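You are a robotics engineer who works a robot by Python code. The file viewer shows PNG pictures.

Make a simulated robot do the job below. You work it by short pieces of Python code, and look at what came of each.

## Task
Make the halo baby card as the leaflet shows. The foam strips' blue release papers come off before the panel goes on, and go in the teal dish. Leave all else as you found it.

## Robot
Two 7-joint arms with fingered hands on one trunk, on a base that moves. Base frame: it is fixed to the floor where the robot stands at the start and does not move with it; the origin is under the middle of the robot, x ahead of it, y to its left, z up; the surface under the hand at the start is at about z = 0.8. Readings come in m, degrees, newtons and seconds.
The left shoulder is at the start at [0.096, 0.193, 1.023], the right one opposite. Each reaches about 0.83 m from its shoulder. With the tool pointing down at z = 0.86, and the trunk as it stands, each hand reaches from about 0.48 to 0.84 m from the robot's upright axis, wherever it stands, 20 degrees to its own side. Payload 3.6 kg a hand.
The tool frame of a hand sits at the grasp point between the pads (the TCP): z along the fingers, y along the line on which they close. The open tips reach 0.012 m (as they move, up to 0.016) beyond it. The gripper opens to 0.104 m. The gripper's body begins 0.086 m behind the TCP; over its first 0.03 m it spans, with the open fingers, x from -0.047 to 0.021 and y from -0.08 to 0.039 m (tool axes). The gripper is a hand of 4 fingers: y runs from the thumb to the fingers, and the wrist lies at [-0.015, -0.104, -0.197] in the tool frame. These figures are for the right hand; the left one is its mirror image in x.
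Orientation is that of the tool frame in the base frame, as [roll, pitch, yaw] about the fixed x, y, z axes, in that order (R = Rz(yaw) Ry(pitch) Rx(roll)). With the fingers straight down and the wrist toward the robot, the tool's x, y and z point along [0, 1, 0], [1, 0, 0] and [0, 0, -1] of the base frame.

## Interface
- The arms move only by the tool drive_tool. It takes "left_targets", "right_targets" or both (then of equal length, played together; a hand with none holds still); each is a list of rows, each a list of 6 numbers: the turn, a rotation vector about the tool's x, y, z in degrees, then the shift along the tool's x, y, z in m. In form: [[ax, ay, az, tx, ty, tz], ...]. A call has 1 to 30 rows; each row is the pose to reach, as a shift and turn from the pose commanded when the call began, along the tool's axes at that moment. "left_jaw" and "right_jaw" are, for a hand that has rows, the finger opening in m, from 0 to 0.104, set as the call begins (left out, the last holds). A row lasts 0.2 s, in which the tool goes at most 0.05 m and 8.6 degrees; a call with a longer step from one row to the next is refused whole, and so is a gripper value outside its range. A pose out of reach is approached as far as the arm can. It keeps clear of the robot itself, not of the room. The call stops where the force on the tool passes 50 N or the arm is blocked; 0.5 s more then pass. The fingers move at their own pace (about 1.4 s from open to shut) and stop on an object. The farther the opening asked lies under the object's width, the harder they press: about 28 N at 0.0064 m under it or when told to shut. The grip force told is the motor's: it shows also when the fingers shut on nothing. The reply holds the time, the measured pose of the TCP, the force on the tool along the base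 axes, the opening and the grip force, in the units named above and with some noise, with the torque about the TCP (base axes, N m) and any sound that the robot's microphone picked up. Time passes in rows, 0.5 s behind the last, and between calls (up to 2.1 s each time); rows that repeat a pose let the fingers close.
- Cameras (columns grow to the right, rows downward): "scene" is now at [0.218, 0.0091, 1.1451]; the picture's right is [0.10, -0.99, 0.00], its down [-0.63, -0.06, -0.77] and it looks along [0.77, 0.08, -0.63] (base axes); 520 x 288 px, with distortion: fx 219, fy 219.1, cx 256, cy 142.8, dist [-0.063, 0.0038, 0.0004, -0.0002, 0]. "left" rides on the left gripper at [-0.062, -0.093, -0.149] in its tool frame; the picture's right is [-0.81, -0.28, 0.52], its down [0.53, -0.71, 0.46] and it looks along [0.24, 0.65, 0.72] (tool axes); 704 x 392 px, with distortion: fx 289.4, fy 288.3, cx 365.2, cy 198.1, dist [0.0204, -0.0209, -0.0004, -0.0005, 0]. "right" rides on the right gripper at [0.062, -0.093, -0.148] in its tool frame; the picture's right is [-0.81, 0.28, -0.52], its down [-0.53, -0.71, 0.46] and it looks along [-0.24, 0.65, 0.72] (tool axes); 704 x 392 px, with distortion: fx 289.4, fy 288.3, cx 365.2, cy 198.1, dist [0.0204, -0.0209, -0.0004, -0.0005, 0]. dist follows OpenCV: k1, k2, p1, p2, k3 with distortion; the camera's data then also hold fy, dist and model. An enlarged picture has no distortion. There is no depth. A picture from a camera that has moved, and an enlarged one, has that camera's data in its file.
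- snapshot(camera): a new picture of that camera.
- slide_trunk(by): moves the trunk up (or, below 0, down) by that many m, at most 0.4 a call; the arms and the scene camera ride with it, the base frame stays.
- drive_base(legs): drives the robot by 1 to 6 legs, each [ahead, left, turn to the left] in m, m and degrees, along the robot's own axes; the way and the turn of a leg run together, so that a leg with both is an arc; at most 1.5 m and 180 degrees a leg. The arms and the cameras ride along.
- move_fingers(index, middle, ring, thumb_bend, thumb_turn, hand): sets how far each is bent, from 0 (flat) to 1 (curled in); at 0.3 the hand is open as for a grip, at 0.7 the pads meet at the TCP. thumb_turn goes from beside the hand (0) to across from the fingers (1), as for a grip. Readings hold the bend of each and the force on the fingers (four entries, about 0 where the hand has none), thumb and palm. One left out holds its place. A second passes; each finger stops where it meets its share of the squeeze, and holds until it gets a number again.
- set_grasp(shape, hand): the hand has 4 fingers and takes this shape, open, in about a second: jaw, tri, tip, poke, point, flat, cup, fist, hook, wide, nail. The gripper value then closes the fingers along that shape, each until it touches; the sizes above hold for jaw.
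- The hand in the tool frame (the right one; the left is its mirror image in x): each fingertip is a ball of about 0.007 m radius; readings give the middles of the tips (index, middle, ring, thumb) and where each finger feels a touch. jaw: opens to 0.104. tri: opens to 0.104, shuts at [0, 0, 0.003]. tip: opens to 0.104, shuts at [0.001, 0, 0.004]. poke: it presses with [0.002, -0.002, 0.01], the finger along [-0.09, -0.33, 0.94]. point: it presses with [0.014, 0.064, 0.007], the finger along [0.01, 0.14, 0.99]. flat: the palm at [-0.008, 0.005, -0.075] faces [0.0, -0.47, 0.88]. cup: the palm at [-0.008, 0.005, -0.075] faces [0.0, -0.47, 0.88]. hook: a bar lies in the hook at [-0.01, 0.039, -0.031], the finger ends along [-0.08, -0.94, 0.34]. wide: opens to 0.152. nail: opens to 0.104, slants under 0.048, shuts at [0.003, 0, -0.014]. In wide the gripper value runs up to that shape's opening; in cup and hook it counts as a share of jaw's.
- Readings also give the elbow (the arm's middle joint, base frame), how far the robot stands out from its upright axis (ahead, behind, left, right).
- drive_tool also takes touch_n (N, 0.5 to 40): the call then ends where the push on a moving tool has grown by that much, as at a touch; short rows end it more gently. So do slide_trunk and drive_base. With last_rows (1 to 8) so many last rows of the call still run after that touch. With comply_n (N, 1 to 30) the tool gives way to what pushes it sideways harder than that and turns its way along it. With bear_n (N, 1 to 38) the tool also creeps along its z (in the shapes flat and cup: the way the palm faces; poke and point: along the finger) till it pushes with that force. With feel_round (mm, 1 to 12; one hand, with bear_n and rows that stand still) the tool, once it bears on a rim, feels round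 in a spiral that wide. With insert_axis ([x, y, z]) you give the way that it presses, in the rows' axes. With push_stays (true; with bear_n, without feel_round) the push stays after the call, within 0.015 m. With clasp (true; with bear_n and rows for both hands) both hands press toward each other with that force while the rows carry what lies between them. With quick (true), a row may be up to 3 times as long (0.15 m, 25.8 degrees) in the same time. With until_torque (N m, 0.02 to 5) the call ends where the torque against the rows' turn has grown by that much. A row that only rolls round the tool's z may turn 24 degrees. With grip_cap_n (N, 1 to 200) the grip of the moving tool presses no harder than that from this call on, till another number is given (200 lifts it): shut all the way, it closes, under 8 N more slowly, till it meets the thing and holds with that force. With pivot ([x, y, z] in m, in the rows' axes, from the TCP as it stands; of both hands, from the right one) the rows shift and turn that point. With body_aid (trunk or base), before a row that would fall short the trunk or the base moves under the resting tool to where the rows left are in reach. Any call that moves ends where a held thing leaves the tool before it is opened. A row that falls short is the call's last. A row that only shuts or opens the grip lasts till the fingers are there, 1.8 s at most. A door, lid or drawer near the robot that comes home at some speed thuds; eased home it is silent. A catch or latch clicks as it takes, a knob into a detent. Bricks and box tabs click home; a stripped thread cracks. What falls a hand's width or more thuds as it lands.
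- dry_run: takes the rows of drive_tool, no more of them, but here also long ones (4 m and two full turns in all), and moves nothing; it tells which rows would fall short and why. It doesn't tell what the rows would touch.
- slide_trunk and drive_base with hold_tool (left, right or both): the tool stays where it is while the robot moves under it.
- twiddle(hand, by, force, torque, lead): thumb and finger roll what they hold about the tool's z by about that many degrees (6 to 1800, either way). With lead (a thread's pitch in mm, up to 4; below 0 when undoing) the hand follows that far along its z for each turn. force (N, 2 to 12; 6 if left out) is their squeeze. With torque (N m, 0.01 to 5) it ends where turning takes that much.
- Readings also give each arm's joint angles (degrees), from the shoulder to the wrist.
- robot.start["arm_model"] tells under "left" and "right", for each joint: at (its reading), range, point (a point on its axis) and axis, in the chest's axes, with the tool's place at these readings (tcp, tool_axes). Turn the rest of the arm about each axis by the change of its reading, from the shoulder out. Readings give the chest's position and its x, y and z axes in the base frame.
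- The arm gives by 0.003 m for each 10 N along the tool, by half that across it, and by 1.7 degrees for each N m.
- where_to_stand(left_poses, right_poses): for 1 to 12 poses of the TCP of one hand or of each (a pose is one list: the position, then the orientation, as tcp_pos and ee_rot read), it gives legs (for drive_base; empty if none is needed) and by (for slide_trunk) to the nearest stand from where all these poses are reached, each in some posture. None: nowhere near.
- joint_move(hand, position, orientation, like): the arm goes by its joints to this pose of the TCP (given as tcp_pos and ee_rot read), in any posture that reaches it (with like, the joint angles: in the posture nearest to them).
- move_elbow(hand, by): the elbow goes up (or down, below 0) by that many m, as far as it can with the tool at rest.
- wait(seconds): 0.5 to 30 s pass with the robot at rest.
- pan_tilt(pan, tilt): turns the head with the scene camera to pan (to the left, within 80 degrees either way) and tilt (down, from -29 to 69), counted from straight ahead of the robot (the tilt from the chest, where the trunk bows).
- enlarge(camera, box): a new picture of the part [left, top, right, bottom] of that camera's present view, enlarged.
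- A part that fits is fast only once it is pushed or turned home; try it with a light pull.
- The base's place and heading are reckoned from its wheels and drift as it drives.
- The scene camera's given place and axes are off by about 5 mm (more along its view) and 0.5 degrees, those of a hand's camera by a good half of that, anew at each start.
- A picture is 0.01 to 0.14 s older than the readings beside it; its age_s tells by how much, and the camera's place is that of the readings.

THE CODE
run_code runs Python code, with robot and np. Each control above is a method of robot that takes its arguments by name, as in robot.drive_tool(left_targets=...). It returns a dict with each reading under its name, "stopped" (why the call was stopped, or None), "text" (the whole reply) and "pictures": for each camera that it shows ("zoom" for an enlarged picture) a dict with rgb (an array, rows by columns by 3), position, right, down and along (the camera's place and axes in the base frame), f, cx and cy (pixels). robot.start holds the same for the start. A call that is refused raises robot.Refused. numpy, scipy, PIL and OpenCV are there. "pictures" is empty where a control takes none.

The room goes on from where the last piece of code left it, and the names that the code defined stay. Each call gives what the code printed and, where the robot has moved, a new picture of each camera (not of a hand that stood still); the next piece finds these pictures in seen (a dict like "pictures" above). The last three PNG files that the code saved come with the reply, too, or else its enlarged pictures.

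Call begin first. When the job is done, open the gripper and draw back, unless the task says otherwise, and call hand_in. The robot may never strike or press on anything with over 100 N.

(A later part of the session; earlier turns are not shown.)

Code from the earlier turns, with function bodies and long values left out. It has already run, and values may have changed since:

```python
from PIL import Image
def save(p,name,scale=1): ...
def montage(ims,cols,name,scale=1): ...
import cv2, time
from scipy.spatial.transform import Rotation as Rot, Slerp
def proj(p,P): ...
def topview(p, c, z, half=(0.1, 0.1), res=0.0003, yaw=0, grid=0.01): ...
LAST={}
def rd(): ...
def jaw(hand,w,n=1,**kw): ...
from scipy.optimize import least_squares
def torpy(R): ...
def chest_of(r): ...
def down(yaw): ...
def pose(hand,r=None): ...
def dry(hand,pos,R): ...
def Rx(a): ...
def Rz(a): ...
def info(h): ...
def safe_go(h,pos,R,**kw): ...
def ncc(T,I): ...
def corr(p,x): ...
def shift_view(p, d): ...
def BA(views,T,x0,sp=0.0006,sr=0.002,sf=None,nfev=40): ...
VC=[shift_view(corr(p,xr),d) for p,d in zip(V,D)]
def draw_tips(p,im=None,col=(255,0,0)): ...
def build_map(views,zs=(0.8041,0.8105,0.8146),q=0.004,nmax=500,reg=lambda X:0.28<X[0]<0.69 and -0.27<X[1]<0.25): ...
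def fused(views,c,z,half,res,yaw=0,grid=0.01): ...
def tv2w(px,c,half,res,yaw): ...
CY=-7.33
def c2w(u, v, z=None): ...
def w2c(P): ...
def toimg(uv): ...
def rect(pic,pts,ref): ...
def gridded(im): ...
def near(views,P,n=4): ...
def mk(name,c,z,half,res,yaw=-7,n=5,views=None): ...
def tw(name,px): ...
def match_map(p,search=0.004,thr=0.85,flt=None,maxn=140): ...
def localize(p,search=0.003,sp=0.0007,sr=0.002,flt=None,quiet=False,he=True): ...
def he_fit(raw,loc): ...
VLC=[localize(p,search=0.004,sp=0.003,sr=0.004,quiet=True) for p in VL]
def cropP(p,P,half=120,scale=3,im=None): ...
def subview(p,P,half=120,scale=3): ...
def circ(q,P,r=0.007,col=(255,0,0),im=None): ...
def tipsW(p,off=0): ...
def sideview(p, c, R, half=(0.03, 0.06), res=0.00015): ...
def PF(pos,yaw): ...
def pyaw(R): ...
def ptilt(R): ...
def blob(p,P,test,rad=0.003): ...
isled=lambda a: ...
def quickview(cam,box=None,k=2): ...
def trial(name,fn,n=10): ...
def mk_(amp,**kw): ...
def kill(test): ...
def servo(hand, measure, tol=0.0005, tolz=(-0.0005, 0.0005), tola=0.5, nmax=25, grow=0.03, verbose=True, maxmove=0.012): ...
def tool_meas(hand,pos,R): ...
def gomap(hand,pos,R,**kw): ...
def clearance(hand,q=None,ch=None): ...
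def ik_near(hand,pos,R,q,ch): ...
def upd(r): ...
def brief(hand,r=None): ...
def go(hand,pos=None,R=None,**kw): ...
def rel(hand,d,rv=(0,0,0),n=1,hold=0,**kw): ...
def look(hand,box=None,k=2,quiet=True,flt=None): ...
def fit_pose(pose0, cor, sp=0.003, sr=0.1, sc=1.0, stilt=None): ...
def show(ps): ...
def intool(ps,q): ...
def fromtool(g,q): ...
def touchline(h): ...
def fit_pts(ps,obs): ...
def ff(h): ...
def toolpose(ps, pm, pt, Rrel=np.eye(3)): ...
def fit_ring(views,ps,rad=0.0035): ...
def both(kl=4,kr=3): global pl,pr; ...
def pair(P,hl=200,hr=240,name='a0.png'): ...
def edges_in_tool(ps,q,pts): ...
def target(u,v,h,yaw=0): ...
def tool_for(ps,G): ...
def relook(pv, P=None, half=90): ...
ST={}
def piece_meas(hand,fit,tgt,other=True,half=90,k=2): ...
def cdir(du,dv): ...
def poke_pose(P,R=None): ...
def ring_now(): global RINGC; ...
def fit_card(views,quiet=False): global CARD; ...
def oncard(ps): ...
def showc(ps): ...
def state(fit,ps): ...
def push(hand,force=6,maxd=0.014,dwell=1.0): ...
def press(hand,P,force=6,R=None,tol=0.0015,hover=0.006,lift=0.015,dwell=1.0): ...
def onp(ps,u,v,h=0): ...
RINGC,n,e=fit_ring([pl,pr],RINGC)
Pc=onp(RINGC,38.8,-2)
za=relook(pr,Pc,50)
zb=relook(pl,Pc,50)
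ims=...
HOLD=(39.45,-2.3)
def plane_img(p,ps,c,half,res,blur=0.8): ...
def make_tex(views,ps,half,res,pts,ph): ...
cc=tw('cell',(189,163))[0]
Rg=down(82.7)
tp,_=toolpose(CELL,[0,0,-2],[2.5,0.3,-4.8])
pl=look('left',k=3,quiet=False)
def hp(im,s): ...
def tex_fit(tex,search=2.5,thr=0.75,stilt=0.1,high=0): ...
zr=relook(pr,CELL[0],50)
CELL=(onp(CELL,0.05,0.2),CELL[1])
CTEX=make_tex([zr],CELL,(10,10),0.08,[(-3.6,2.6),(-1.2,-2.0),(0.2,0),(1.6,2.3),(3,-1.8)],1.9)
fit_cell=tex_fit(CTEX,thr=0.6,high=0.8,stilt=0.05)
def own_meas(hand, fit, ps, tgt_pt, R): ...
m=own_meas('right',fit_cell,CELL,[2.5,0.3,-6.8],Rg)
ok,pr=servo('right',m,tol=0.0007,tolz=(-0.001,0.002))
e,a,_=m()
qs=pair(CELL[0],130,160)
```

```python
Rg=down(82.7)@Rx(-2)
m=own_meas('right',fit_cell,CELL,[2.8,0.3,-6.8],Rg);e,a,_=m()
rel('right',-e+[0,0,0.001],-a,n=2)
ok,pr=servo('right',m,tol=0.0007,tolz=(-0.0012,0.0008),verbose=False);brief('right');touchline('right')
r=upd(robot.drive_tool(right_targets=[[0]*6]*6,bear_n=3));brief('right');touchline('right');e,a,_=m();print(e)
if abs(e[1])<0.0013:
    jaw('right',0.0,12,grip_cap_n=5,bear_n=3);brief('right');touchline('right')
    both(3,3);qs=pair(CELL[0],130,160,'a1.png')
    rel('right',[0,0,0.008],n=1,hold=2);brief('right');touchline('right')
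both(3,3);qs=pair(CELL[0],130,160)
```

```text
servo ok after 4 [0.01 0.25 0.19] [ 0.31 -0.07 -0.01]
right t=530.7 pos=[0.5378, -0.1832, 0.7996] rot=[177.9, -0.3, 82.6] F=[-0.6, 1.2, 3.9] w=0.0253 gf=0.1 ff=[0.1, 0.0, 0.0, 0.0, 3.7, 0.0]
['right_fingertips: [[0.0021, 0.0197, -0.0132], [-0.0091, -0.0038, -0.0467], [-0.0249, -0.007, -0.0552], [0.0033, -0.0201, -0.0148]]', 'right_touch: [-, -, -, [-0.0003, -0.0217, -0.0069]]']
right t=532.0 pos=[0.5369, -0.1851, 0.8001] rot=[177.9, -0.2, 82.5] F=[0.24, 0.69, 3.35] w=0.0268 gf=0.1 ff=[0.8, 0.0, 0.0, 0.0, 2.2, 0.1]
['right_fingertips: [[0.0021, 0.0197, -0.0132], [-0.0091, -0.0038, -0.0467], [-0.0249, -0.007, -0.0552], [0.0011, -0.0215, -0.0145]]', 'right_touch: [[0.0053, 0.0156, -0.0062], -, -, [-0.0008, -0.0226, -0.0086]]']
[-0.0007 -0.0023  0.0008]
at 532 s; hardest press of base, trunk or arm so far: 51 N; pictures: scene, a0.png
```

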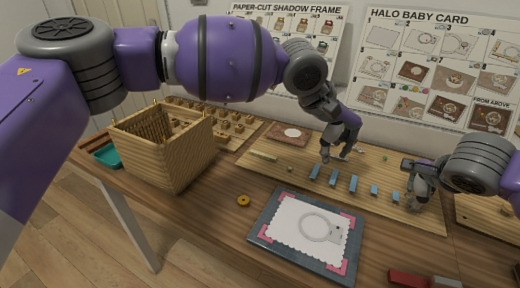

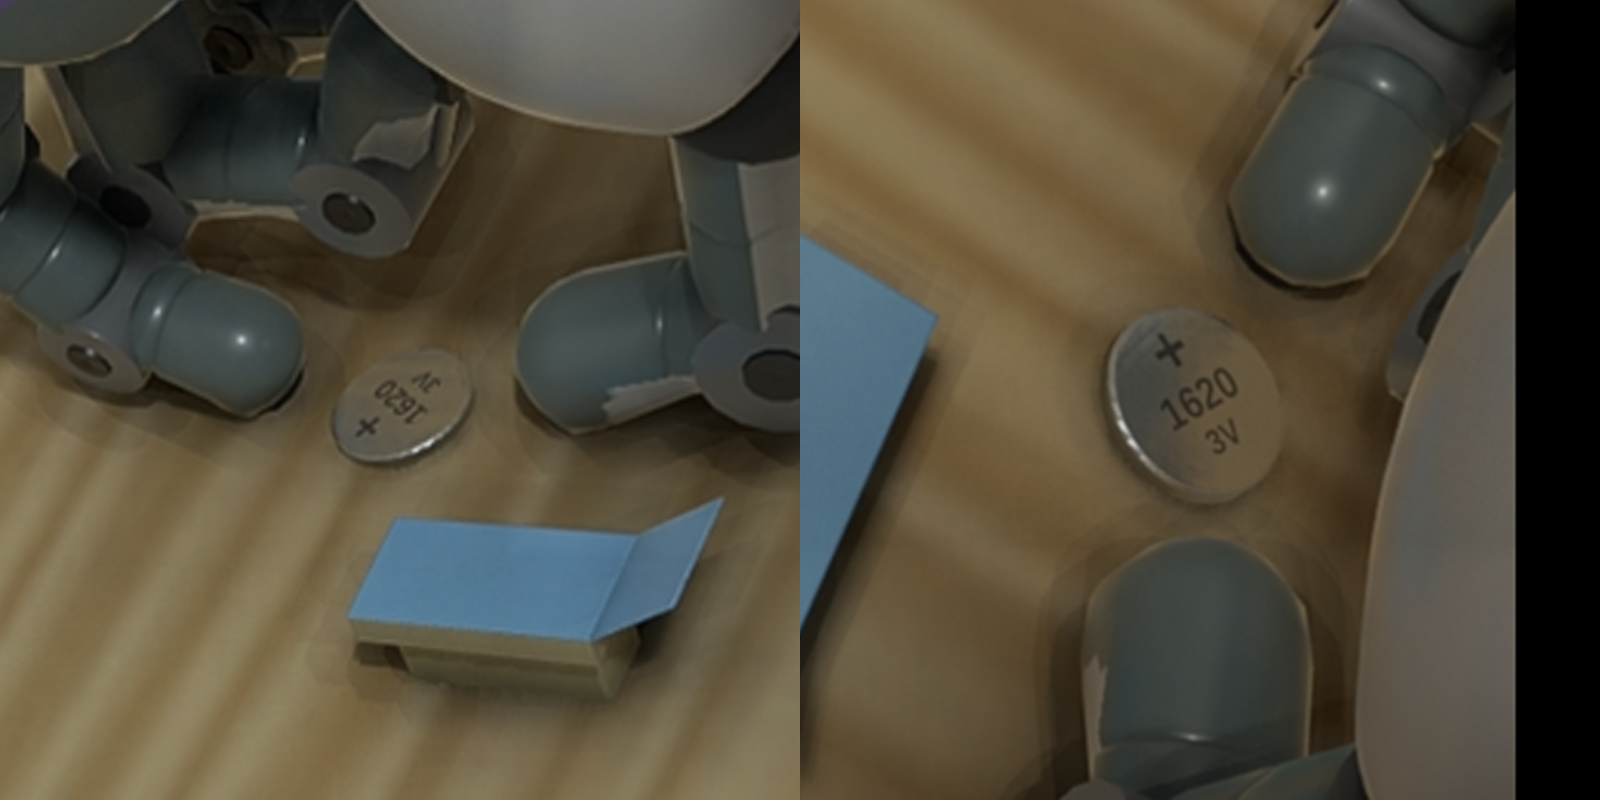

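```python
Rg=down(82.7)@Rx(-1.4)
m0=own_meas('right',fit_cell,CELL,[2.8,0.0,-6.8],Rg)
def m():
    e,a,q=m0();f=ff('right')[[0,4]];print('     f',f)
    if f.sum()>0.4: e[2]=-(f.sum()-3.5)*0.0004
    else: e[2]=max(e[2],0)+0.0018
    if f.min()<0.3 and abs(e[2])<0.001: e[2]=0.0012
    return e,a,q
ok,pr=servo('right',m,tol=0.0008,tolz=(-0.0012,0.0008),nmax=20);brief('right');touchline('right')
if ok:
    jaw('right',0.0,12,grip_cap_n=5);brief('right');touchline('right')
    both(3,3);qs=pair(CELL[0],130,160,'a1.png')
    rel('right',[0,0,0.008],n=1,hold=2);brief('right');touchline('right')
both(3,3);qs=pair(CELL[0],130,160)
```

```text
f [0.8 2.2]
   0 [-0.98 -2.29  0.2 ] [ 0.09 -0.61 -0.2 ] F [-0.4, -0.3, 3.4]
     f [0.  5.1]
   1 [ 1.05 -0.68  1.2 ] [-0.07  0.09  0.37] F [-0.8, -1.6, 4.9]
     f [0.9 3.5]
   2 [ 1.8  -0.23 -0.36] [-0.06  0.09 -0.31] F [0.3, -1.4, 4.8]
     f [1.6 2.4]
   3 [-2.08  0.44 -0.2 ] [-0.07 -0.07 -0.04] F [0.6, -1.4, 3.4]
     f [1.  3.2]
   4 [-1.98  0.38 -0.28] [-0.06  0.13 -0.14] F [-0.4, -0.1, 5.2]
     f [0.  6.4]
   5 [-0.01  1.37 -1.16] [ 0.06  0.27 -0.32] F [0.0, 1.3, 6.6]
     f [0.1 4.3]
   6 [-0.76  1.72  1.2 ] [-0.13 -0.29  0.29] F [0.1, 2.2, 4.5]
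     f [0.  5.7]
   7 [ 0.59 -0.09  1.2 ] [ 0.18 -0.29 -0.29] F [0.1, 1.3, 6.2]
     f [1.2 5.3]
   8 [-0.37  0.7  -1.2 ] [-0.24  0.14  0.03] F [-1.6, 1.9, 5.3]
servo ok after 8 [-0.37  0.7  -1.2 ] [-0.24  0.14  0.03]
right t=537.3 pos=[0.5377, -0.1825, 0.7982] rot=[178.6, 0.3, 82.7] F=[-1.6, 1.9, 5.3] w=0.0267 gf=0.0 ff=[1.2, 0.1, 0.0, 0.0, 5.3, 0.0]
['right_fingertips: [[0.0018, 0.0197, -0.0137], [-0.0091, -0.0038, -0.0467], [-0.0249, -0.007, -0.0552], [0.0023, -0.0208, -0.0155]]', 'right_touch: [[0.006, 0.0162, -0.008], -, -, [0.0, -0.0229, -0.0076]]']
right t=539.9 pos=[0.5381, -0.1832, 0.7991] rot=[178.4, 0.2, 82.6] F=[-0.11, -0.03, 6.36] w=0.0104 gf=5.0 ff=[9.2, 0.1, 0.0, 0.1, 7.8, 0.0]
['right_fingertips: [[0.0039, 0.0111, -0.0131], [-0.0099, -0.0026, -0.0579], [-0.0243, -0.005, -0.0638], [0.0028, -0.014, -0.0153]]', 'right_touch: [[0.0047, 0.0083, -0.0065], -, -, [0.0026, -0.0094, -0.0084]]']
right t=540.9 pos=[0.5383, -0.1834, 0.8048] rot=[178.6, 0.4, 82.8] F=[-0.14, -0.23, -0.12] w=0.0103 gf=3.3 ff=[3.3, 0.1, 0.0, 0.0, 3.2, 0.1]
['right_fingertips: [[0.0028, 0.011, -0.0136], [-0.0093, -0.005, -0.0556], [-0.0249, -0.0061, -0.062], [0.0018, -0.0144, -0.0151]]', 'right_touch: [[0.0033, 0.0072, -0.0068], -, -, [0.0026, -0.0095, -0.0079]]']
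at 541 s; hardest press of base, trunk or arm so far: 51 N; pictures: scene, right, a1.png, a0.png
```

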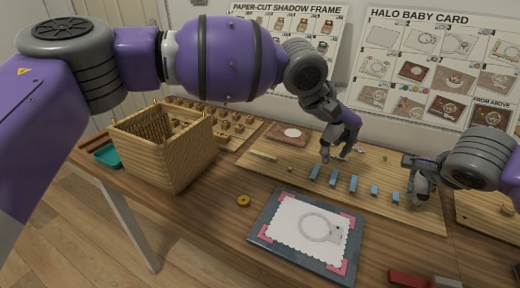

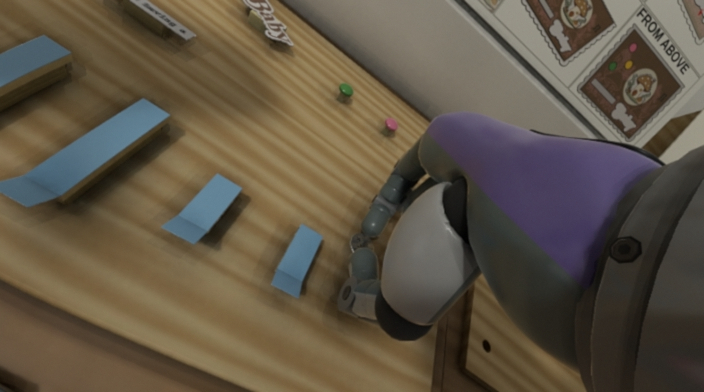

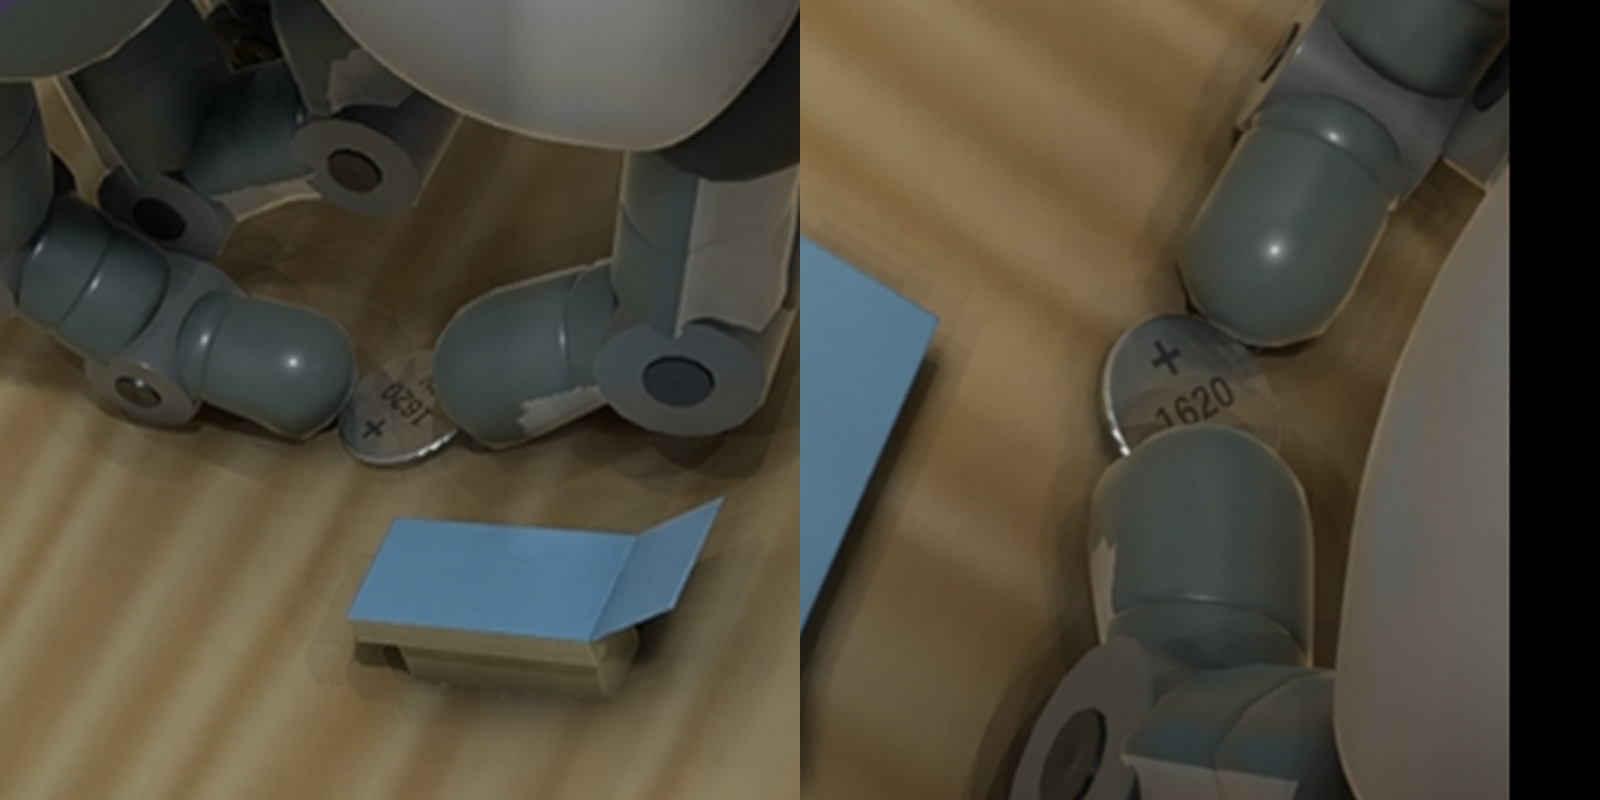

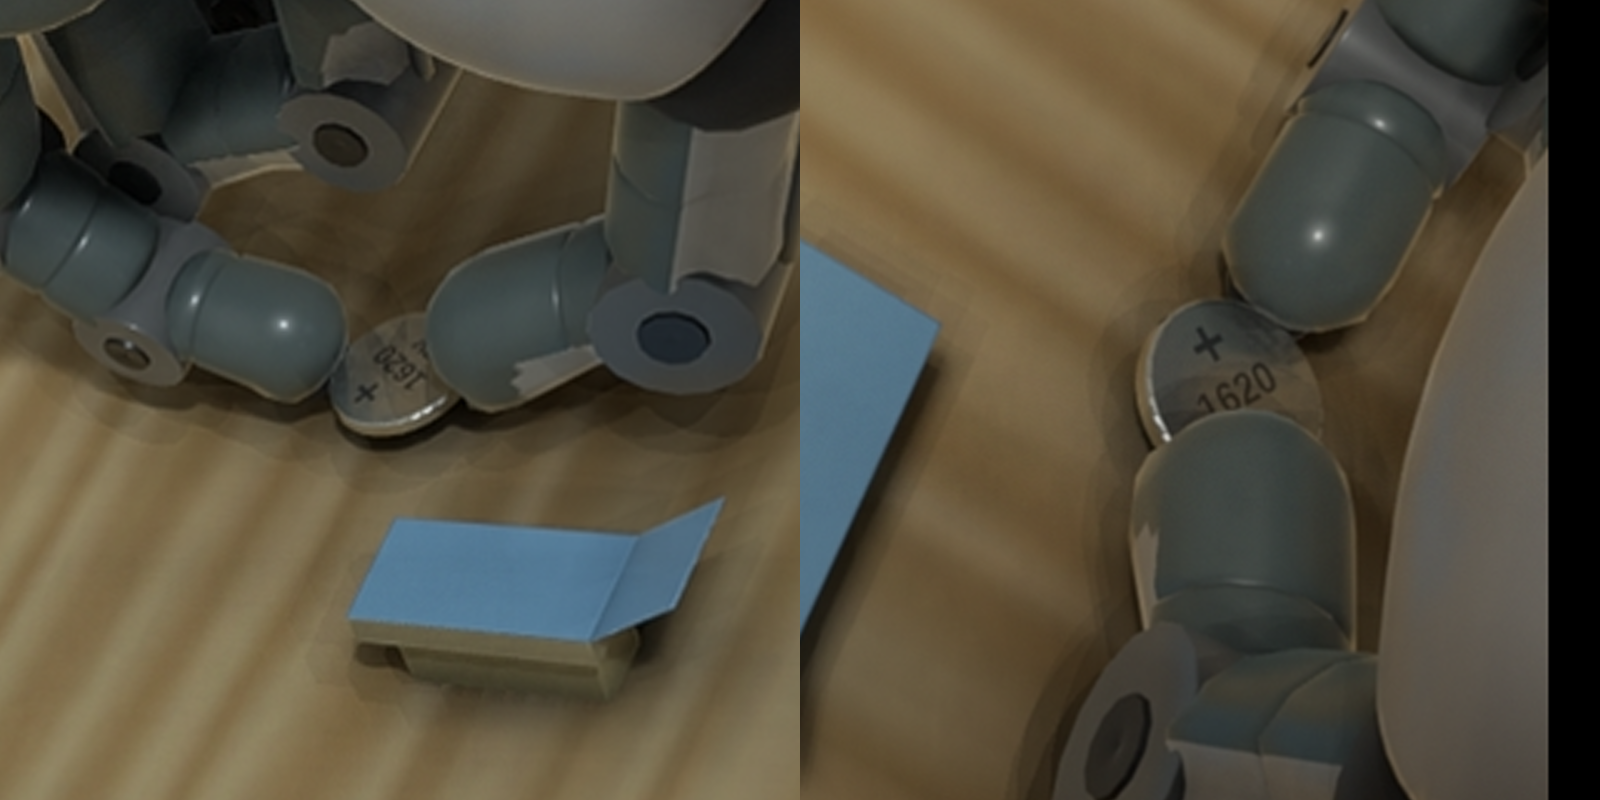

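```python
def zviews(P,half=50): return [relook(pl,P,half),relook(pr,P,half)]
ps=(CELL[0]+[0,0,0.0055],CELL[1])
ps,n,e=fit_cell(zviews(ps[0]),ps,3);print(show(ps),n,e);G=intool(ps,pr);print(G[0])
def observe_card():
    p0=pose('left')[0]
    if np.linalg.norm(p0-[0.40,0.19,0.90])>0.05: safe_go('left',[0.42,0.16,max(0.94,min(p0[2],1.0))],down(40))
    safe_go('left',[0.40,0.18,0.895],down(35));print('left clearance',round(clearance('left'),3))
rel('right',[0,0,0.04],n=5)
observe_card()
def cell_target(h): return onp(RINGC,HOLD[0],HOLD[1],h),RINGC[1]
tp,Rg=tool_for(cell_target(45),G);print(torpy(Rg));gomap('right',tp,Rg,step=0.02)
tp,Rg=tool_for(cell_target(13),G);gomap('right',tp,Rg,step=0.01);brief('right')
both(3,3);fit_card([pl,pr]);RINGC,n,e=fit_ring([pl,pr],RINGC);print(showc(RINGC),n)
ps=fromtool(G,pr);ps,n,e=fit_cell(zviews(ps[0]),ps,3);print(show(ps),n,e);G=intool(ps,pr);print(G[0])
def onring(ps): return (RINGC[1].T@(ps[0]-RINGC[0])*1000).round(2)
print(onring(ps));qs=pair(ps[0],130,160)
```

```text
pos [ 0.5375 -0.1821  0.8102] card [182.39 182.31] z-card -0.98 yaw-card -0.66 tilt [0.5 0.6] 8 0.43857292865408226
[ 0.0023 -0.0006 -0.0059]
left t=544.2 pos=[0.4201, 0.1579, 0.937] rot=[179.9, 0.0, 40.0] F=[0.1, -0.6, -0.3] w=0.0282 gf=0.2 ff=[0.1, 0.0, 0.1, 0.0, 0.0, 0.0]
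   err [ 0.0001 -0.0021 -0.003 ]
left clearance 0.046
[179.257   -0.1143  84.543 ]
right t=548.8 pos=[0.3819, -0.033, 0.8186] rot=[179.3, -0.2, 84.8] F=[0.0, -0.6, 0.8] w=0.0103 gf=3.0 ff=[3.1, 0.0, 0.0, 0.0, 3.2, 0.0]
card pos [0.3803 0.0216 0.811 ] card [0.43 0.39] z-card -0.16 yaw-card 0.04 tilt [-0.1  0. ] 26 0.11
on card [10.53  7.12  0.82] yaw 0.87 tilt [0.1 0. ] 10
pos [ 0.3792 -0.0296  0.8243] card [51.37  5.78] z-card 13.09 yaw-card 0.30 tilt [0.1 0.1] 9 0.30686386017339373
[ 0.0039 -0.0021 -0.0069]
[40.4  -2.38 12.36]
at 549 s; hardest press of base, trunk or arm so far: 51 N; pictures: scene, right, left, a0.png
```

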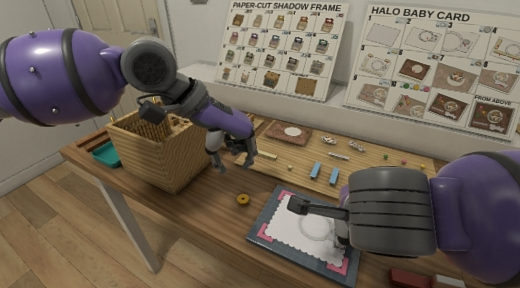

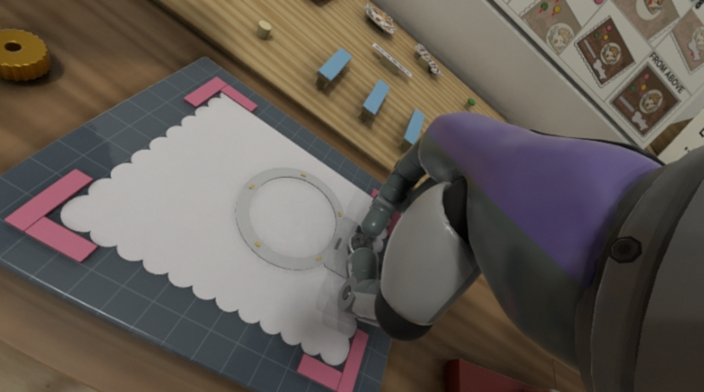

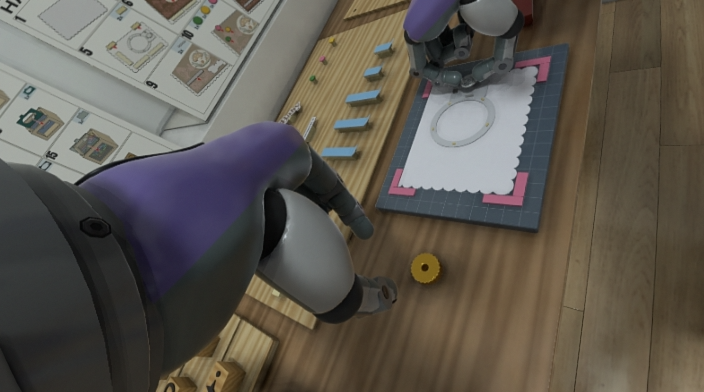

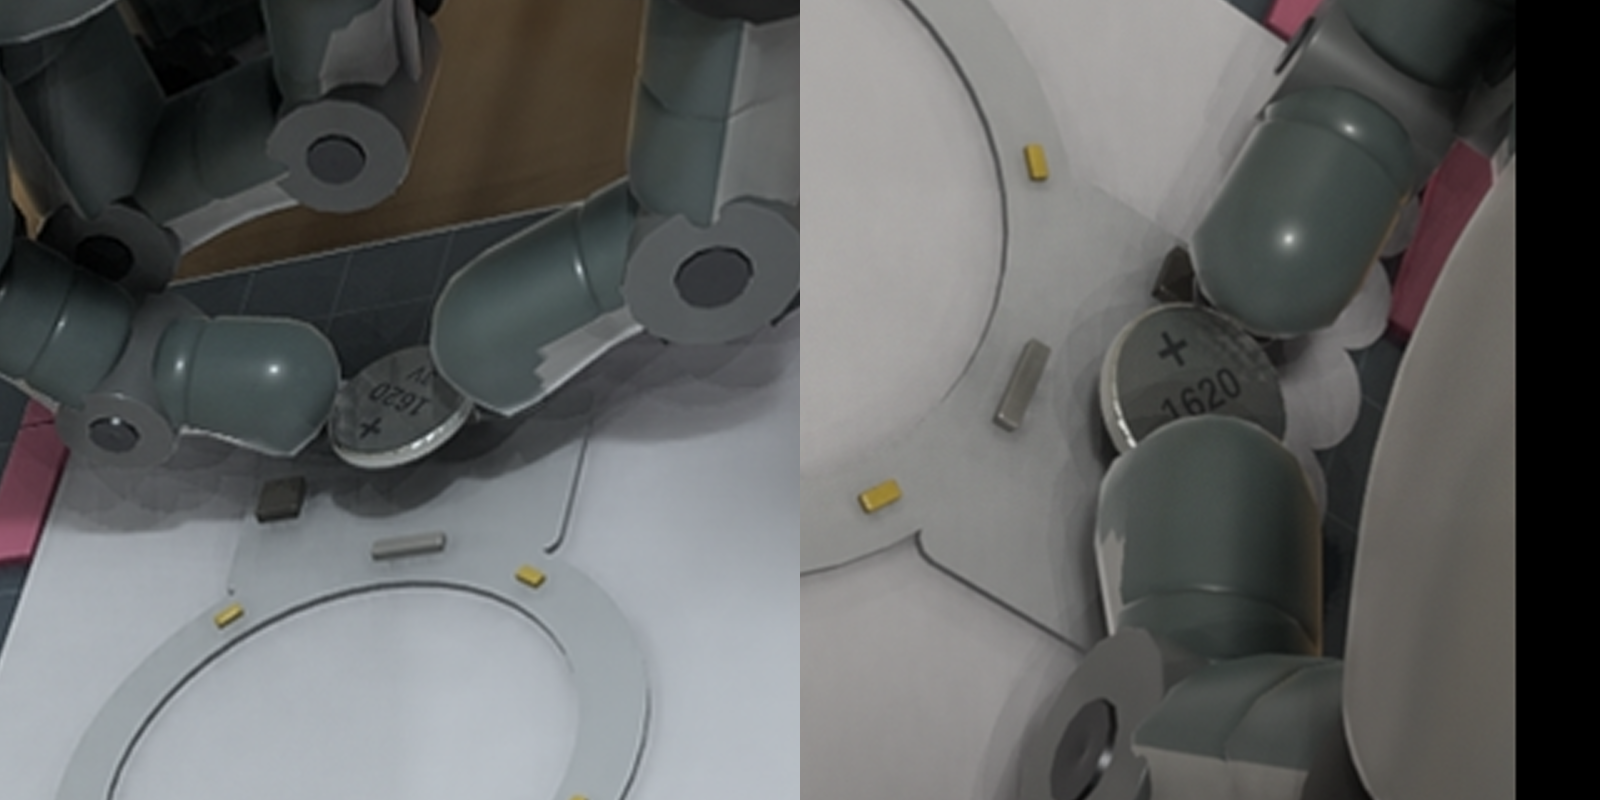

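```python
def servo2(hand,measure,accept,nmax=40,tola=0.5,verbose=True,maxmove=0.012):
    hist=[];cmd=np.zeros(3);rs=np.random.RandomState(int(LAST['clock']*10));Rc=Rz(CY-90)
    for k in range(nmax):
        e,a,ex=measure();ec=Rc.T@e*1000
        ok=accept(ec,a,k)
        if verbose: print('  ',k,ec.round(2),np.round(a,2),ff(hand)[[0,4]],LAST[hand+'_force'][2])
        if ok: print('servo ok after',k,ec.round(2),np.round(a,2));return True
        if k==nmax-1: break
        hist.append(e-cmd);w=0.85**np.arange(len(hist))[::-1]
        d=-((np.array(hist)*w[:,None]).sum(0)/w.sum()+cmd)
        if len(hist)<3 and d[2]<0: d[2]*=0.6
        if np.linalg.norm(d)>maxmove: print('servo: large error',d);return False
        if np.linalg.norm(d)<0.0005: d=d-0.3*e*[1,1,0]+rs.randn(3)*0.00015
        rv=-np.array(a) if np.linalg.norm(a)>tola*0.7 else np.zeros(3)
        r=rel(hand,d,rv,n=2);cmd+=d
        if r['stopped']: brief(hand);return False
    print('servo gave up');return False
def piece_meas(hand,fit,tgt,half=50,round_=False):
    def m():
        q=look(hand);pred=fromtool(ST['G'],q);vs=[relook(q,pred[0],max(half,50)*1.3),relook(ST['obs'],pred[0],half)]
        ps,n,e=fit(vs,pred)
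        if n==0: raise RuntimeError('piece lost')
        ST['G']=intool(ps,q);ST['ps']=ps;ST['views']=vs
        a=np.degrees(Rot.from_matrix(ps[1]@tgt[1].T).as_rotvec());a[:2]*=ST.get('tiltw',0.5)
        if round_: a[:]=0
        return ps[0]-tgt[0],a,q
    return m
ST['G']=G;ST['obs']=pl
m=piece_meas('right',fit_cell,cell_target(5.0),round_=True);e,a,_=m()
rel('right',-e+[0,0,0.0025],n=4);
ok=servo2('right',m,lambda e,a,k:abs(e[0])<0.22+0.004*k and abs(e[1])<0.6+0.01*k and e[2]<0.3+0.02*k)
print(onring(ST['ps']),ptilt(ST['ps'][1]));brief('right')
montage([subview(v,ST['ps'][0],190,2) for v in ST['views'][::-1]],2,'a0.png')
```

```text
0 [-1.   -0.93  1.73] [0. 0. 0.] [3.3 3.2] 0.2
   1 [-0.52  0.69  1.51] [0. 0. 0.] [3.2 3.1] -0.5
   2 [-1.5   0.07  0.5 ] [0. 0. 0.] [3.2 3.1] 0.0
   3 [ 0.47  1.15 -0.64] [0. 0. 0.] [3.2 3.1] 0.5
   4 [ 0.05 -0.18  1.21] [0. 0. 0.] [3.2 3.2] 1.0
   5 [ 0.11 -0.15  1.25] [0. 0. 0.] [3.2 3.1] -0.7
   6 [-0.19  0.15  0.35] [0. 0. 0.] [3.2 3.1] -0.3
servo ok after 6 [-0.19  0.15  0.35] [0. 0. 0.]
[39.27 -2.15  5.35] [0.1127 0.0612]
right t=553.7 pos=[0.3812, -0.0324, 0.8096] rot=[179.3, -0.2, 84.8] F=[-1.0, -0.3, -0.3] w=0.0103 gf=3.1 ff=[3.2, 0.1, 0.0, 0.0, 3.1, 0.1]
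at 554 s; hardest press of base, trunk or arm so far: 51 N; pictures: scene, right, a0.png
```

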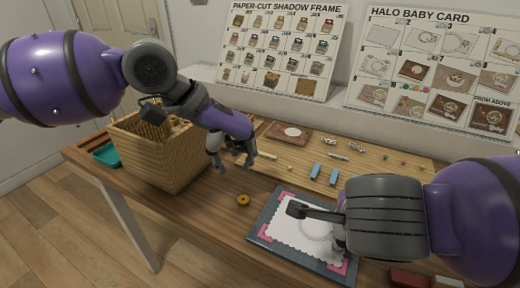

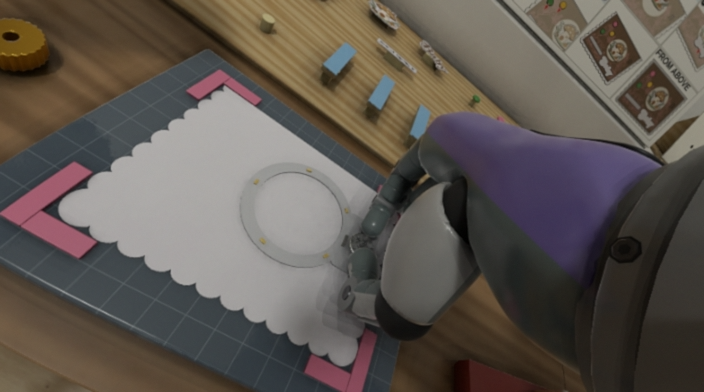

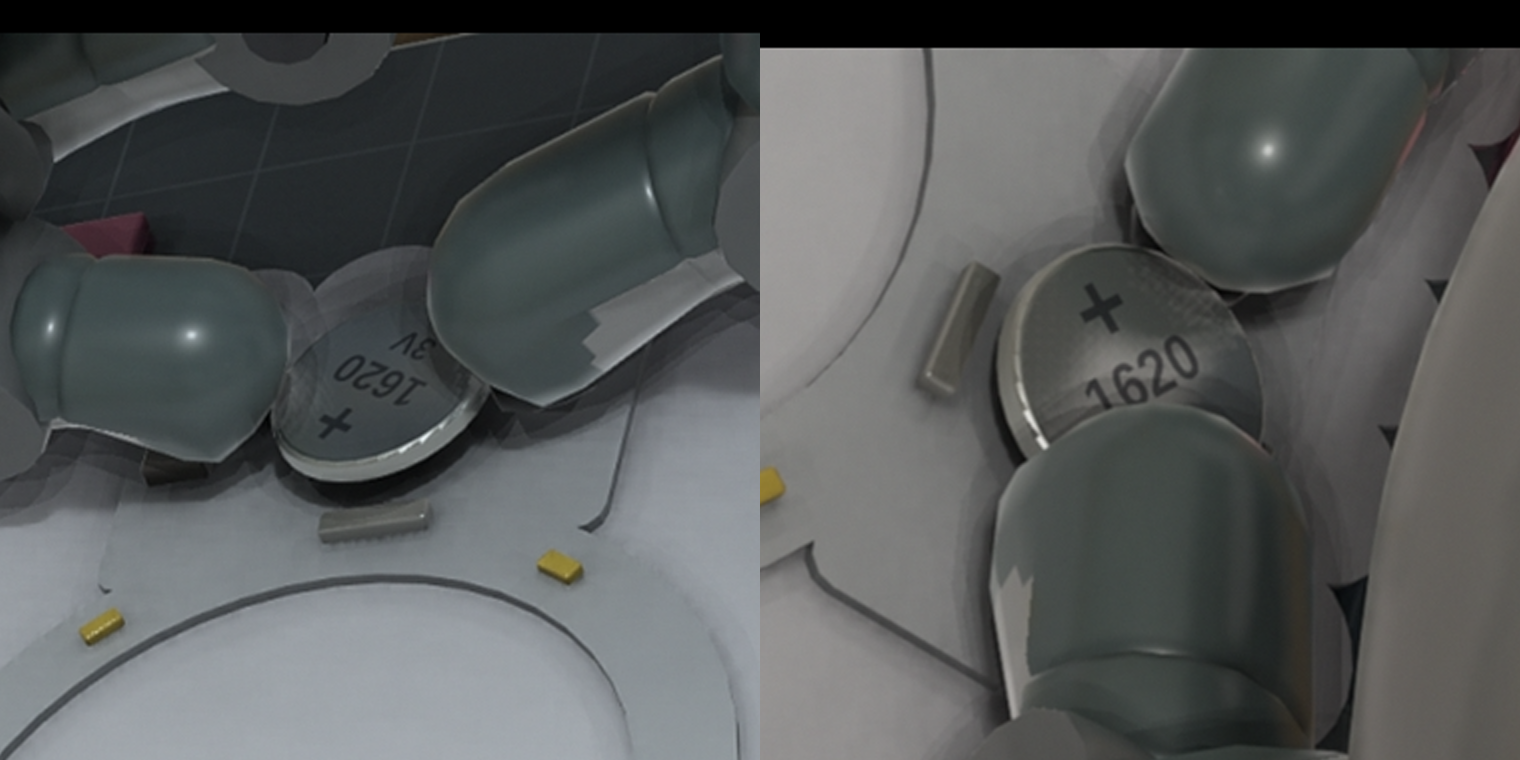

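```python
m=piece_meas('right',fit_cell,cell_target(3.9),round_=True)
ok=servo2('right',m,lambda e,a,k:abs(e[0])<0.22+0.004*k and abs(e[1])<0.6+0.01*k and e[2]<-0.1+0.02*k)
print(onring(ST['ps']),ptilt(ST['ps'][1]));brief('right')
if ok:
    jaw('right',0.021,5);brief('right')
    both(3,3);ps=cell_target(2);ps,n,e=fit_cell(zviews(ps[0]),(ps[0],ST['ps'][1]),3);fit_card([pl,pr]);RINGC,_,_=fit_ring([pl,pr],RINGC);print(onring(ps),ptilt(ps[1]),n,e)
    montage([subview(v,ps[0],190,2) for v in zviews(ps[0],55)],2,'a0.png')
```

```text
0 [-0.18  0.14  1.46] [0. 0. 0.] [3.2 3.1] -0.3
   1 [-0.02 -1.51  1.44] [0. 0. 0.] [3.2 3.1] 0.2
   2 [0.01 0.57 0.25] [0. 0. 0.] [3.1 3.1] -0.1
   3 [ 0.    0.64 -0.49] [0. 0. 0.] [4.4 3.4] 1.8
   4 [-0.48  1.4  -0.36] [0. 0. 0.] [3.7 3.3] 0.7
   5 [-0.14  0.46 -0.6 ] [0. 0. 0.] [5.7 3.6] 1.4
servo ok after 5 [-0.14  0.46 -0.6 ] [0. 0. 0.]
[39.31 -1.84  3.3 ] [0.0297 1.1642]
right t=556.6 pos=[0.381, -0.0331, 0.809] rot=[179.3, -0.3, 84.8] F=[-0.9, -0.6, 1.4] w=0.0104 gf=3.0 ff=[5.7, 0.0, 0.0, 0.0, 3.6, 0.0]
right t=558.3 pos=[0.381, -0.0329, 0.809] rot=[179.2, -0.4, 84.8] F=[-0.31, -0.03, 1.22] w=0.0212 gf=0.1 ff=[2.1, 0.0, 0.0, 0.1, 0.0, 0.0]
card pos [0.3804 0.0215 0.8111] card [0.46 0.45] z-card -0.12 yaw-card 0.03 tilt [-0.  0.] 29 0.12
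[39.19 -2.17  1.8 ] [0.0732 0.3882] 10 0.34572282323586023
at 558 s; hardest press of base, trunk or arm so far: 51 N; pictures: scene, right, a0.png
```

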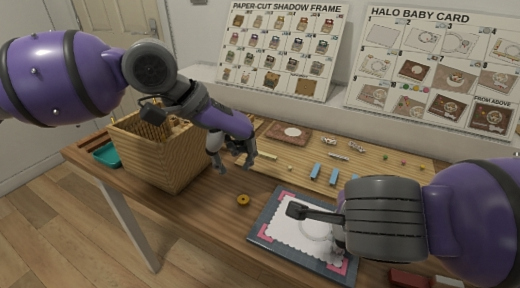

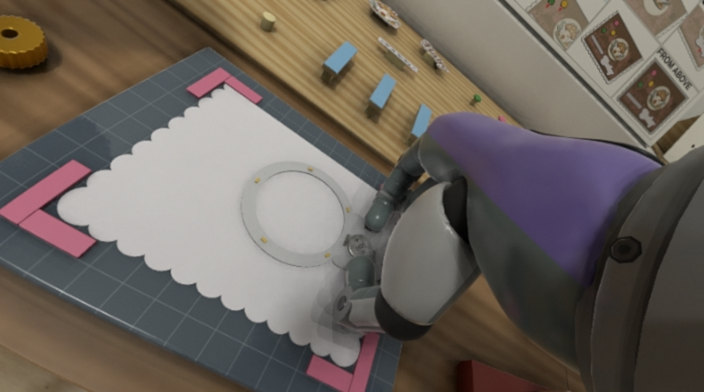

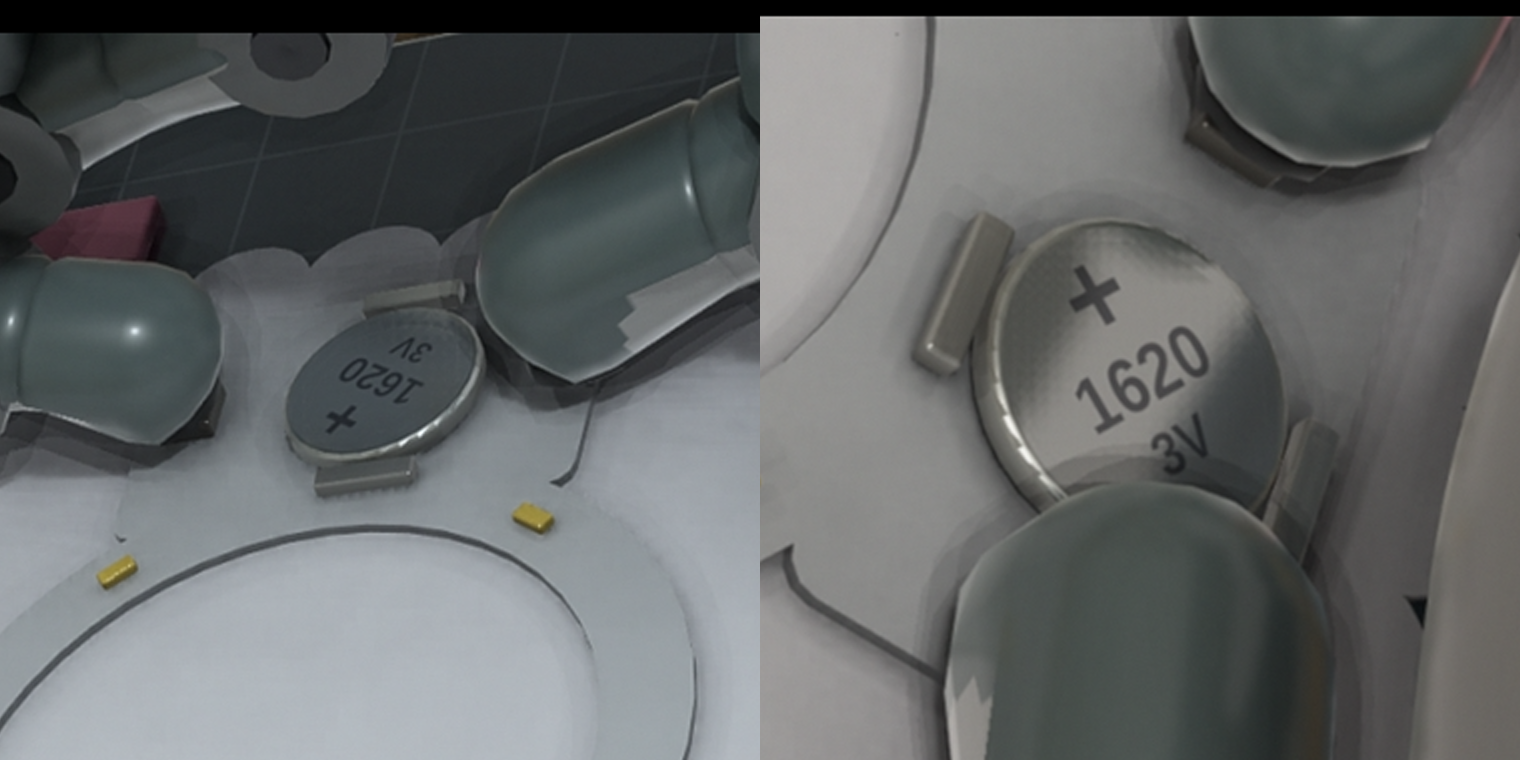

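```python
CELLC=ps
def extra(): return [l for l in LAST['text'].split('\n') if not any(l.startswith(k) for k in ('clock','left_','right_','trunk travel','robot x','stands out','chest ','head pan','right joints allow','left joints allow','hardest press','stops so far','stopped in'))]
def push(hand,force=6,maxd=0.014,dwell=1.0):
    rel(hand,[0,0,-maxd],n=int(maxd/0.001),touch_n=force);x=extra()
    for k in range(4):
        upd(robot.wait(seconds=dwell if k==0 else 0.6));f=LAST[hand+'_mean force'];x+=extra()
        if f[2]>0.7*force or f[2]<0.5 and k>1: break
        rel(hand,[0,0,-min(0.0015,(force-f[2])/3500)],n=1,hold=2);x+=extra()
    print('  pressed',f,ff(hand)[[0,4]],[l[len(hand)+8:] for l in LAST['text'].split('\n') if l.startswith(hand+'_touch')],x)
    return f
rel('right',[0,0,0.04],n=5)
upd(robot.set_grasp(shape='point',hand='right'));rd();print(LAST['right_fingertips'])
press('right',CELLC[0],7,tol=0.0012,lift=0.03)
both(3,3);fit_card([pl,pr]);RINGC,_,_=fit_ring([pl,pr],RINGC);CELLC,n,e=fit_cell(zviews(CELLC[0]),CELLC,2);print(showc(RINGC));print(onring(CELLC),ptilt(CELLC[1]),n,e)
save(subview(relook(pl,CELLC[0],55),CELLC[0],190,2),'a0.png')
```

```text
[[0.0147, 0.0632, -0.0002], [-0.0099, -0.0069, -0.0573], [-0.0257, -0.0104, -0.0627], [0.0179, 0.031, -0.0271]]
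servo ok after 2 [-0.4  -0.03 -1.79] [-0.08  0.11 -0.05]
  pressed [-0.25, 0.09, 5.32] [5.3 0. ] ['[[0.0151, 0.0652, 0.0051], -, -, -]'] ['heard: snap']
card pos [0.3804 0.0216 0.8112] card [0.43 0.48] z-card -0.05 yaw-card 0.04 tilt [-0.   0.1] 37 0.11
on card [10.47  7.12  0.78] yaw 0.92 tilt [ 0.1 -0.1]
[39.2  -2.64  2.09] [0.0897 0.1657] 10 0.43254893561120866
at 574 s; hardest press of base, trunk or arm so far: 51 N; pictures: scene, right, a0.png
```

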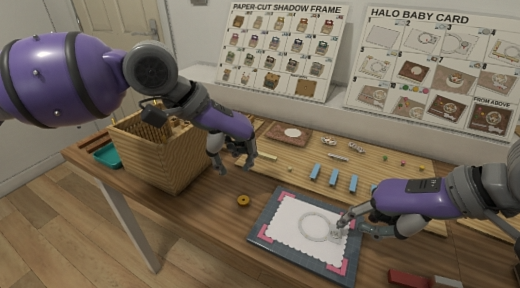

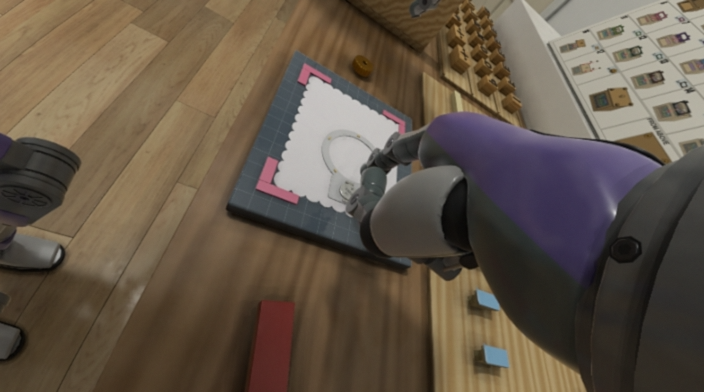

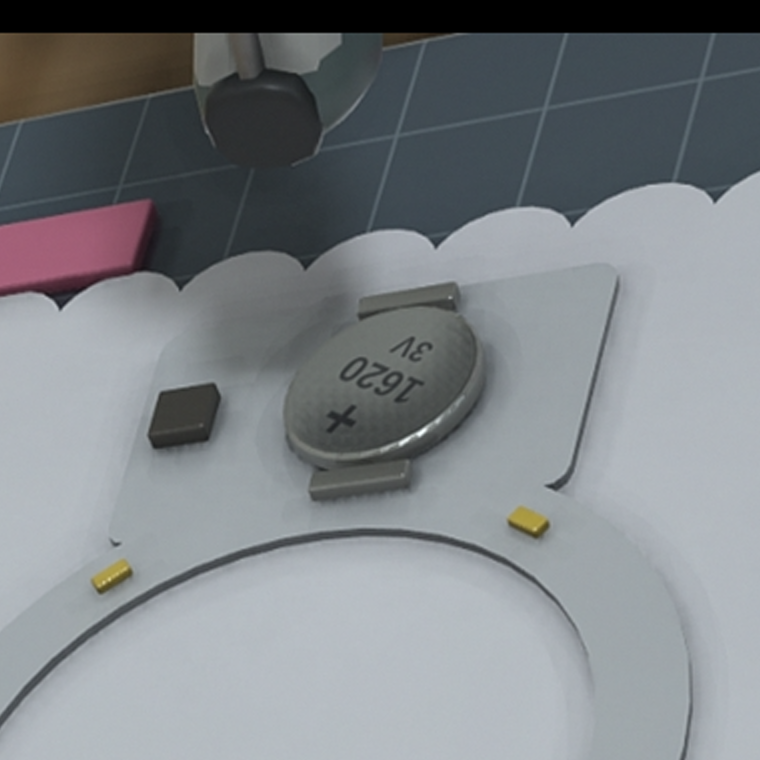

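```python
from scipy.ndimage import map_coordinates, gaussian_filter1d
def blueness(p):
    if 'blue' not in p or p['blue'].shape!=p['rgb'].shape[:2]:
        a=np.asarray(p['rgb']).astype('f4');p['blue']=(a[...,2]-a[...,0])/(a[...,2]+a[...,0]+10)
    return p['blue']
def edge_obs(p,ps,pts,L,score=blueness,inside=0.16,drop=0.10):
    # pts: (point, outward normal) in piece frame, m ; L: search in m
    B=score(p);H,W=B.shape;out=[]
    for m,nm in pts:
        P=ps[0]+ps[1]@m;tg=np.cross([0,0,1.],nm) if len(nm)==3 else nm[3:]
        uv=proj(p,P);t=proj(p,P+ps[1]@tg*0.001)-uv;t/=np.linalg.norm(t);n=np.array([t[1],-t[0]])
        o=proj(p,P+ps[1]@np.array(nm[:3])*0.001)-uv
        if o@n<0: n=-n
        px=p['f']/np.linalg.norm(P-p['position']);l=max(4,L*px)
        s=np.arange(-l-4,l+4,0.5);g=uv+np.outer(s,n)
        if g.min()<2 or g[:,0].max()>W-3 or g[:,1].max()>H-3: continue
        pr_=np.mean([map_coordinates(B,[(g+k*t)[:,1],(g+k*t)[:,0]],order=1) for k in (-1.5,0,1.5)],axis=0)
        d=-np.gradient(gaussian_filter1d(pr_,2));d[:8]=0;d[-8:]=0
        d=d*(gaussian_filter1d(np.r_[pr_[:1].repeat(7),pr_[:-7]],1)>inside)
        i=int(d.argmax())
        if d[i]<=0 or pr_[i-7]-pr_[min(i+7,len(s)-1)]<drop: continue
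        half=(pr_[i-7]+pr_[i+7])/2;seg=pr_[i-7:i+8];j=np.where(seg<half)[0][0]
        if j==0: continue
        x=s[i-7+j-1]+0.5*(seg[j-1]-half)/(seg[j-1]-seg[j])
        out.append((p,m,uv+x*n,n))
    return out
TAB=[9.8,6.9]
def strip_pts(L,tab=True,top=True):
    w=6.35;pts=[]
    if top:
        for v in np.arange(-L/2+1.5,L/2-1,2.0):
            for s in (-1,1): pts.append((np.array([s*w,v,0])/1000,np.array([s,0,0.])))
        for u in np.linspace(-5,5,7): pts.append((np.array([u,L/2,0])/1000,np.array([0,1,0.])))
    if tab:
        d=np.array([0,-TAB[0],TAB[1]]);dn=d/np.linalg.norm(d)
        for u in np.linspace(-5,5,7): pts.append(((np.array([u,-L/2,0])+d)/1000,np.r_[dn,1,0,0]))
        for t in (0.3,0.55,0.8):
            for s in (-1,1): pts.append(((np.array([s*w,-L/2,0])+d*t)/1000,np.r_[s,0,0,dn]))
    return pts
def strip_fit(L,tab=True,stilt=0.05):
    pts=strip_pts(L,tab)
    def fit(views,ps,search=3.0):
        for s in (search,1.2,0.6):
            cor=[c for p in views for c in edge_obs(p,ps,pts,s/1000)]
            if len(cor)<10: print('strip not found');return ps,0,99
            ps,e=fit_pose(ps,cor,sc=1.0,stilt=stilt)
        return ps,len(cor),np.median(np.abs(e))
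    return fit
SL=[54,54,54,26,26]
SP=[(np.r_[xy,0.8185],Rz(CY-90)) for xy in tw('strips',[(137.7,312.7),(419.7,314.5),(701.7,316),(983.5,317.7),(1266,319)])]
allv=VC+VLC
for i in range(5):
    vs=[allv[k] for k in near(allv,SP[i][0],8)]
    SP[i],n,e=strip_fit(SL[i],tab=False)(vs,SP[i],1.5);print(i,show(SP[i]),n,round(e,2))
i=2;vs=[allv[k] for k in near(allv,SP[i][0],10)]
cor=[c for p in vs for c in edge_obs(p,SP[i],strip_pts(54,top=False)[:7],0.002)]
f=lambda z:[(proj(p,SP[i][0]+SP[i][1]@(m+np.r_[0,z]/1000))-uv)@n for p,m,uv,n in cor]
s=least_squares(f,[0,0],loss='cauchy');print(s.x,len(cor),np.median(np.abs(s.fun)));TAB=[TAB[0]-s.x[0],TAB[1]+s.x[1]];print(TAB)
print(dry('right',c2w(-55,0,0.83),down(172.7)))
for u,v,y in [(-55,-32,-7.3),(-62,-40.7,82.7),(-64,40.7,82.7),(31,40.7,82.7)]:
    q=ik_near('left',c2w(u,v,0.815),down(y),LAST['left_joint angles'],chest_of(LAST));print(u,v,y,q.round(0),round(clearance('left',q),3))
```

```text
0 pos [0.5384 0.0322 0.8189] card [-30.24 155.82] z-card 7.65 yaw-card 0.18 tilt [-2.3 -0.6] 472 0.92
1 pos [ 0.5326 -0.0125  0.8188] card [ 14.75 155.8 ] z-card 7.60 yaw-card 0.00 tilt [ 1.7 -0.3] 465 0.69
2 pos [ 0.527  -0.0572  0.8186] card [ 59.85 155.94] z-card 7.39 yaw-card 0.02 tilt [ 2.1 -0.3] 469 0.46
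3 pos [ 0.5212 -0.102   0.8185] card [105.   155.92] z-card 7.27 yaw-card 0.03 tilt [ 1.3 -0.1] 247 0.4
4 pos [ 0.5155 -0.1468  0.8184] card [150.16 155.98] z-card 7.20 yaw-card 0.06 tilt [ 1.7 -0. ] 236 0.26
[-0.5641 -0.5706] 62 0.27912859513675337
[np.float64(10.36408566361448), np.float64(6.329417959466929)]
every row is in reach
right fingertips at the last pose, as now bent (base frame): [[0.383, 0.14, 0.83], [0.398, 0.068, 0.888], [0.412, 0.063, 0.893], [0.376, 0.109, 0.856]]
-55 -32 -7.3 [ 131.   51. -101.  113.  116.  -54.  -46.] 0.02
-62 -40.7 82.7 [ 137.   46. -108.  141.   49.  -78.   95.] 0.087
-64 40.7 82.7 [ 137.   42. -108.  124.   53.  -69.   85.] 0.059
31 40.7 82.7 [ 135.   24. -105.  118.   54.  -76.   95.] 0.073
at 574 s; hardest press of base, trunk or arm so far: 51 N; pictures: scene
```

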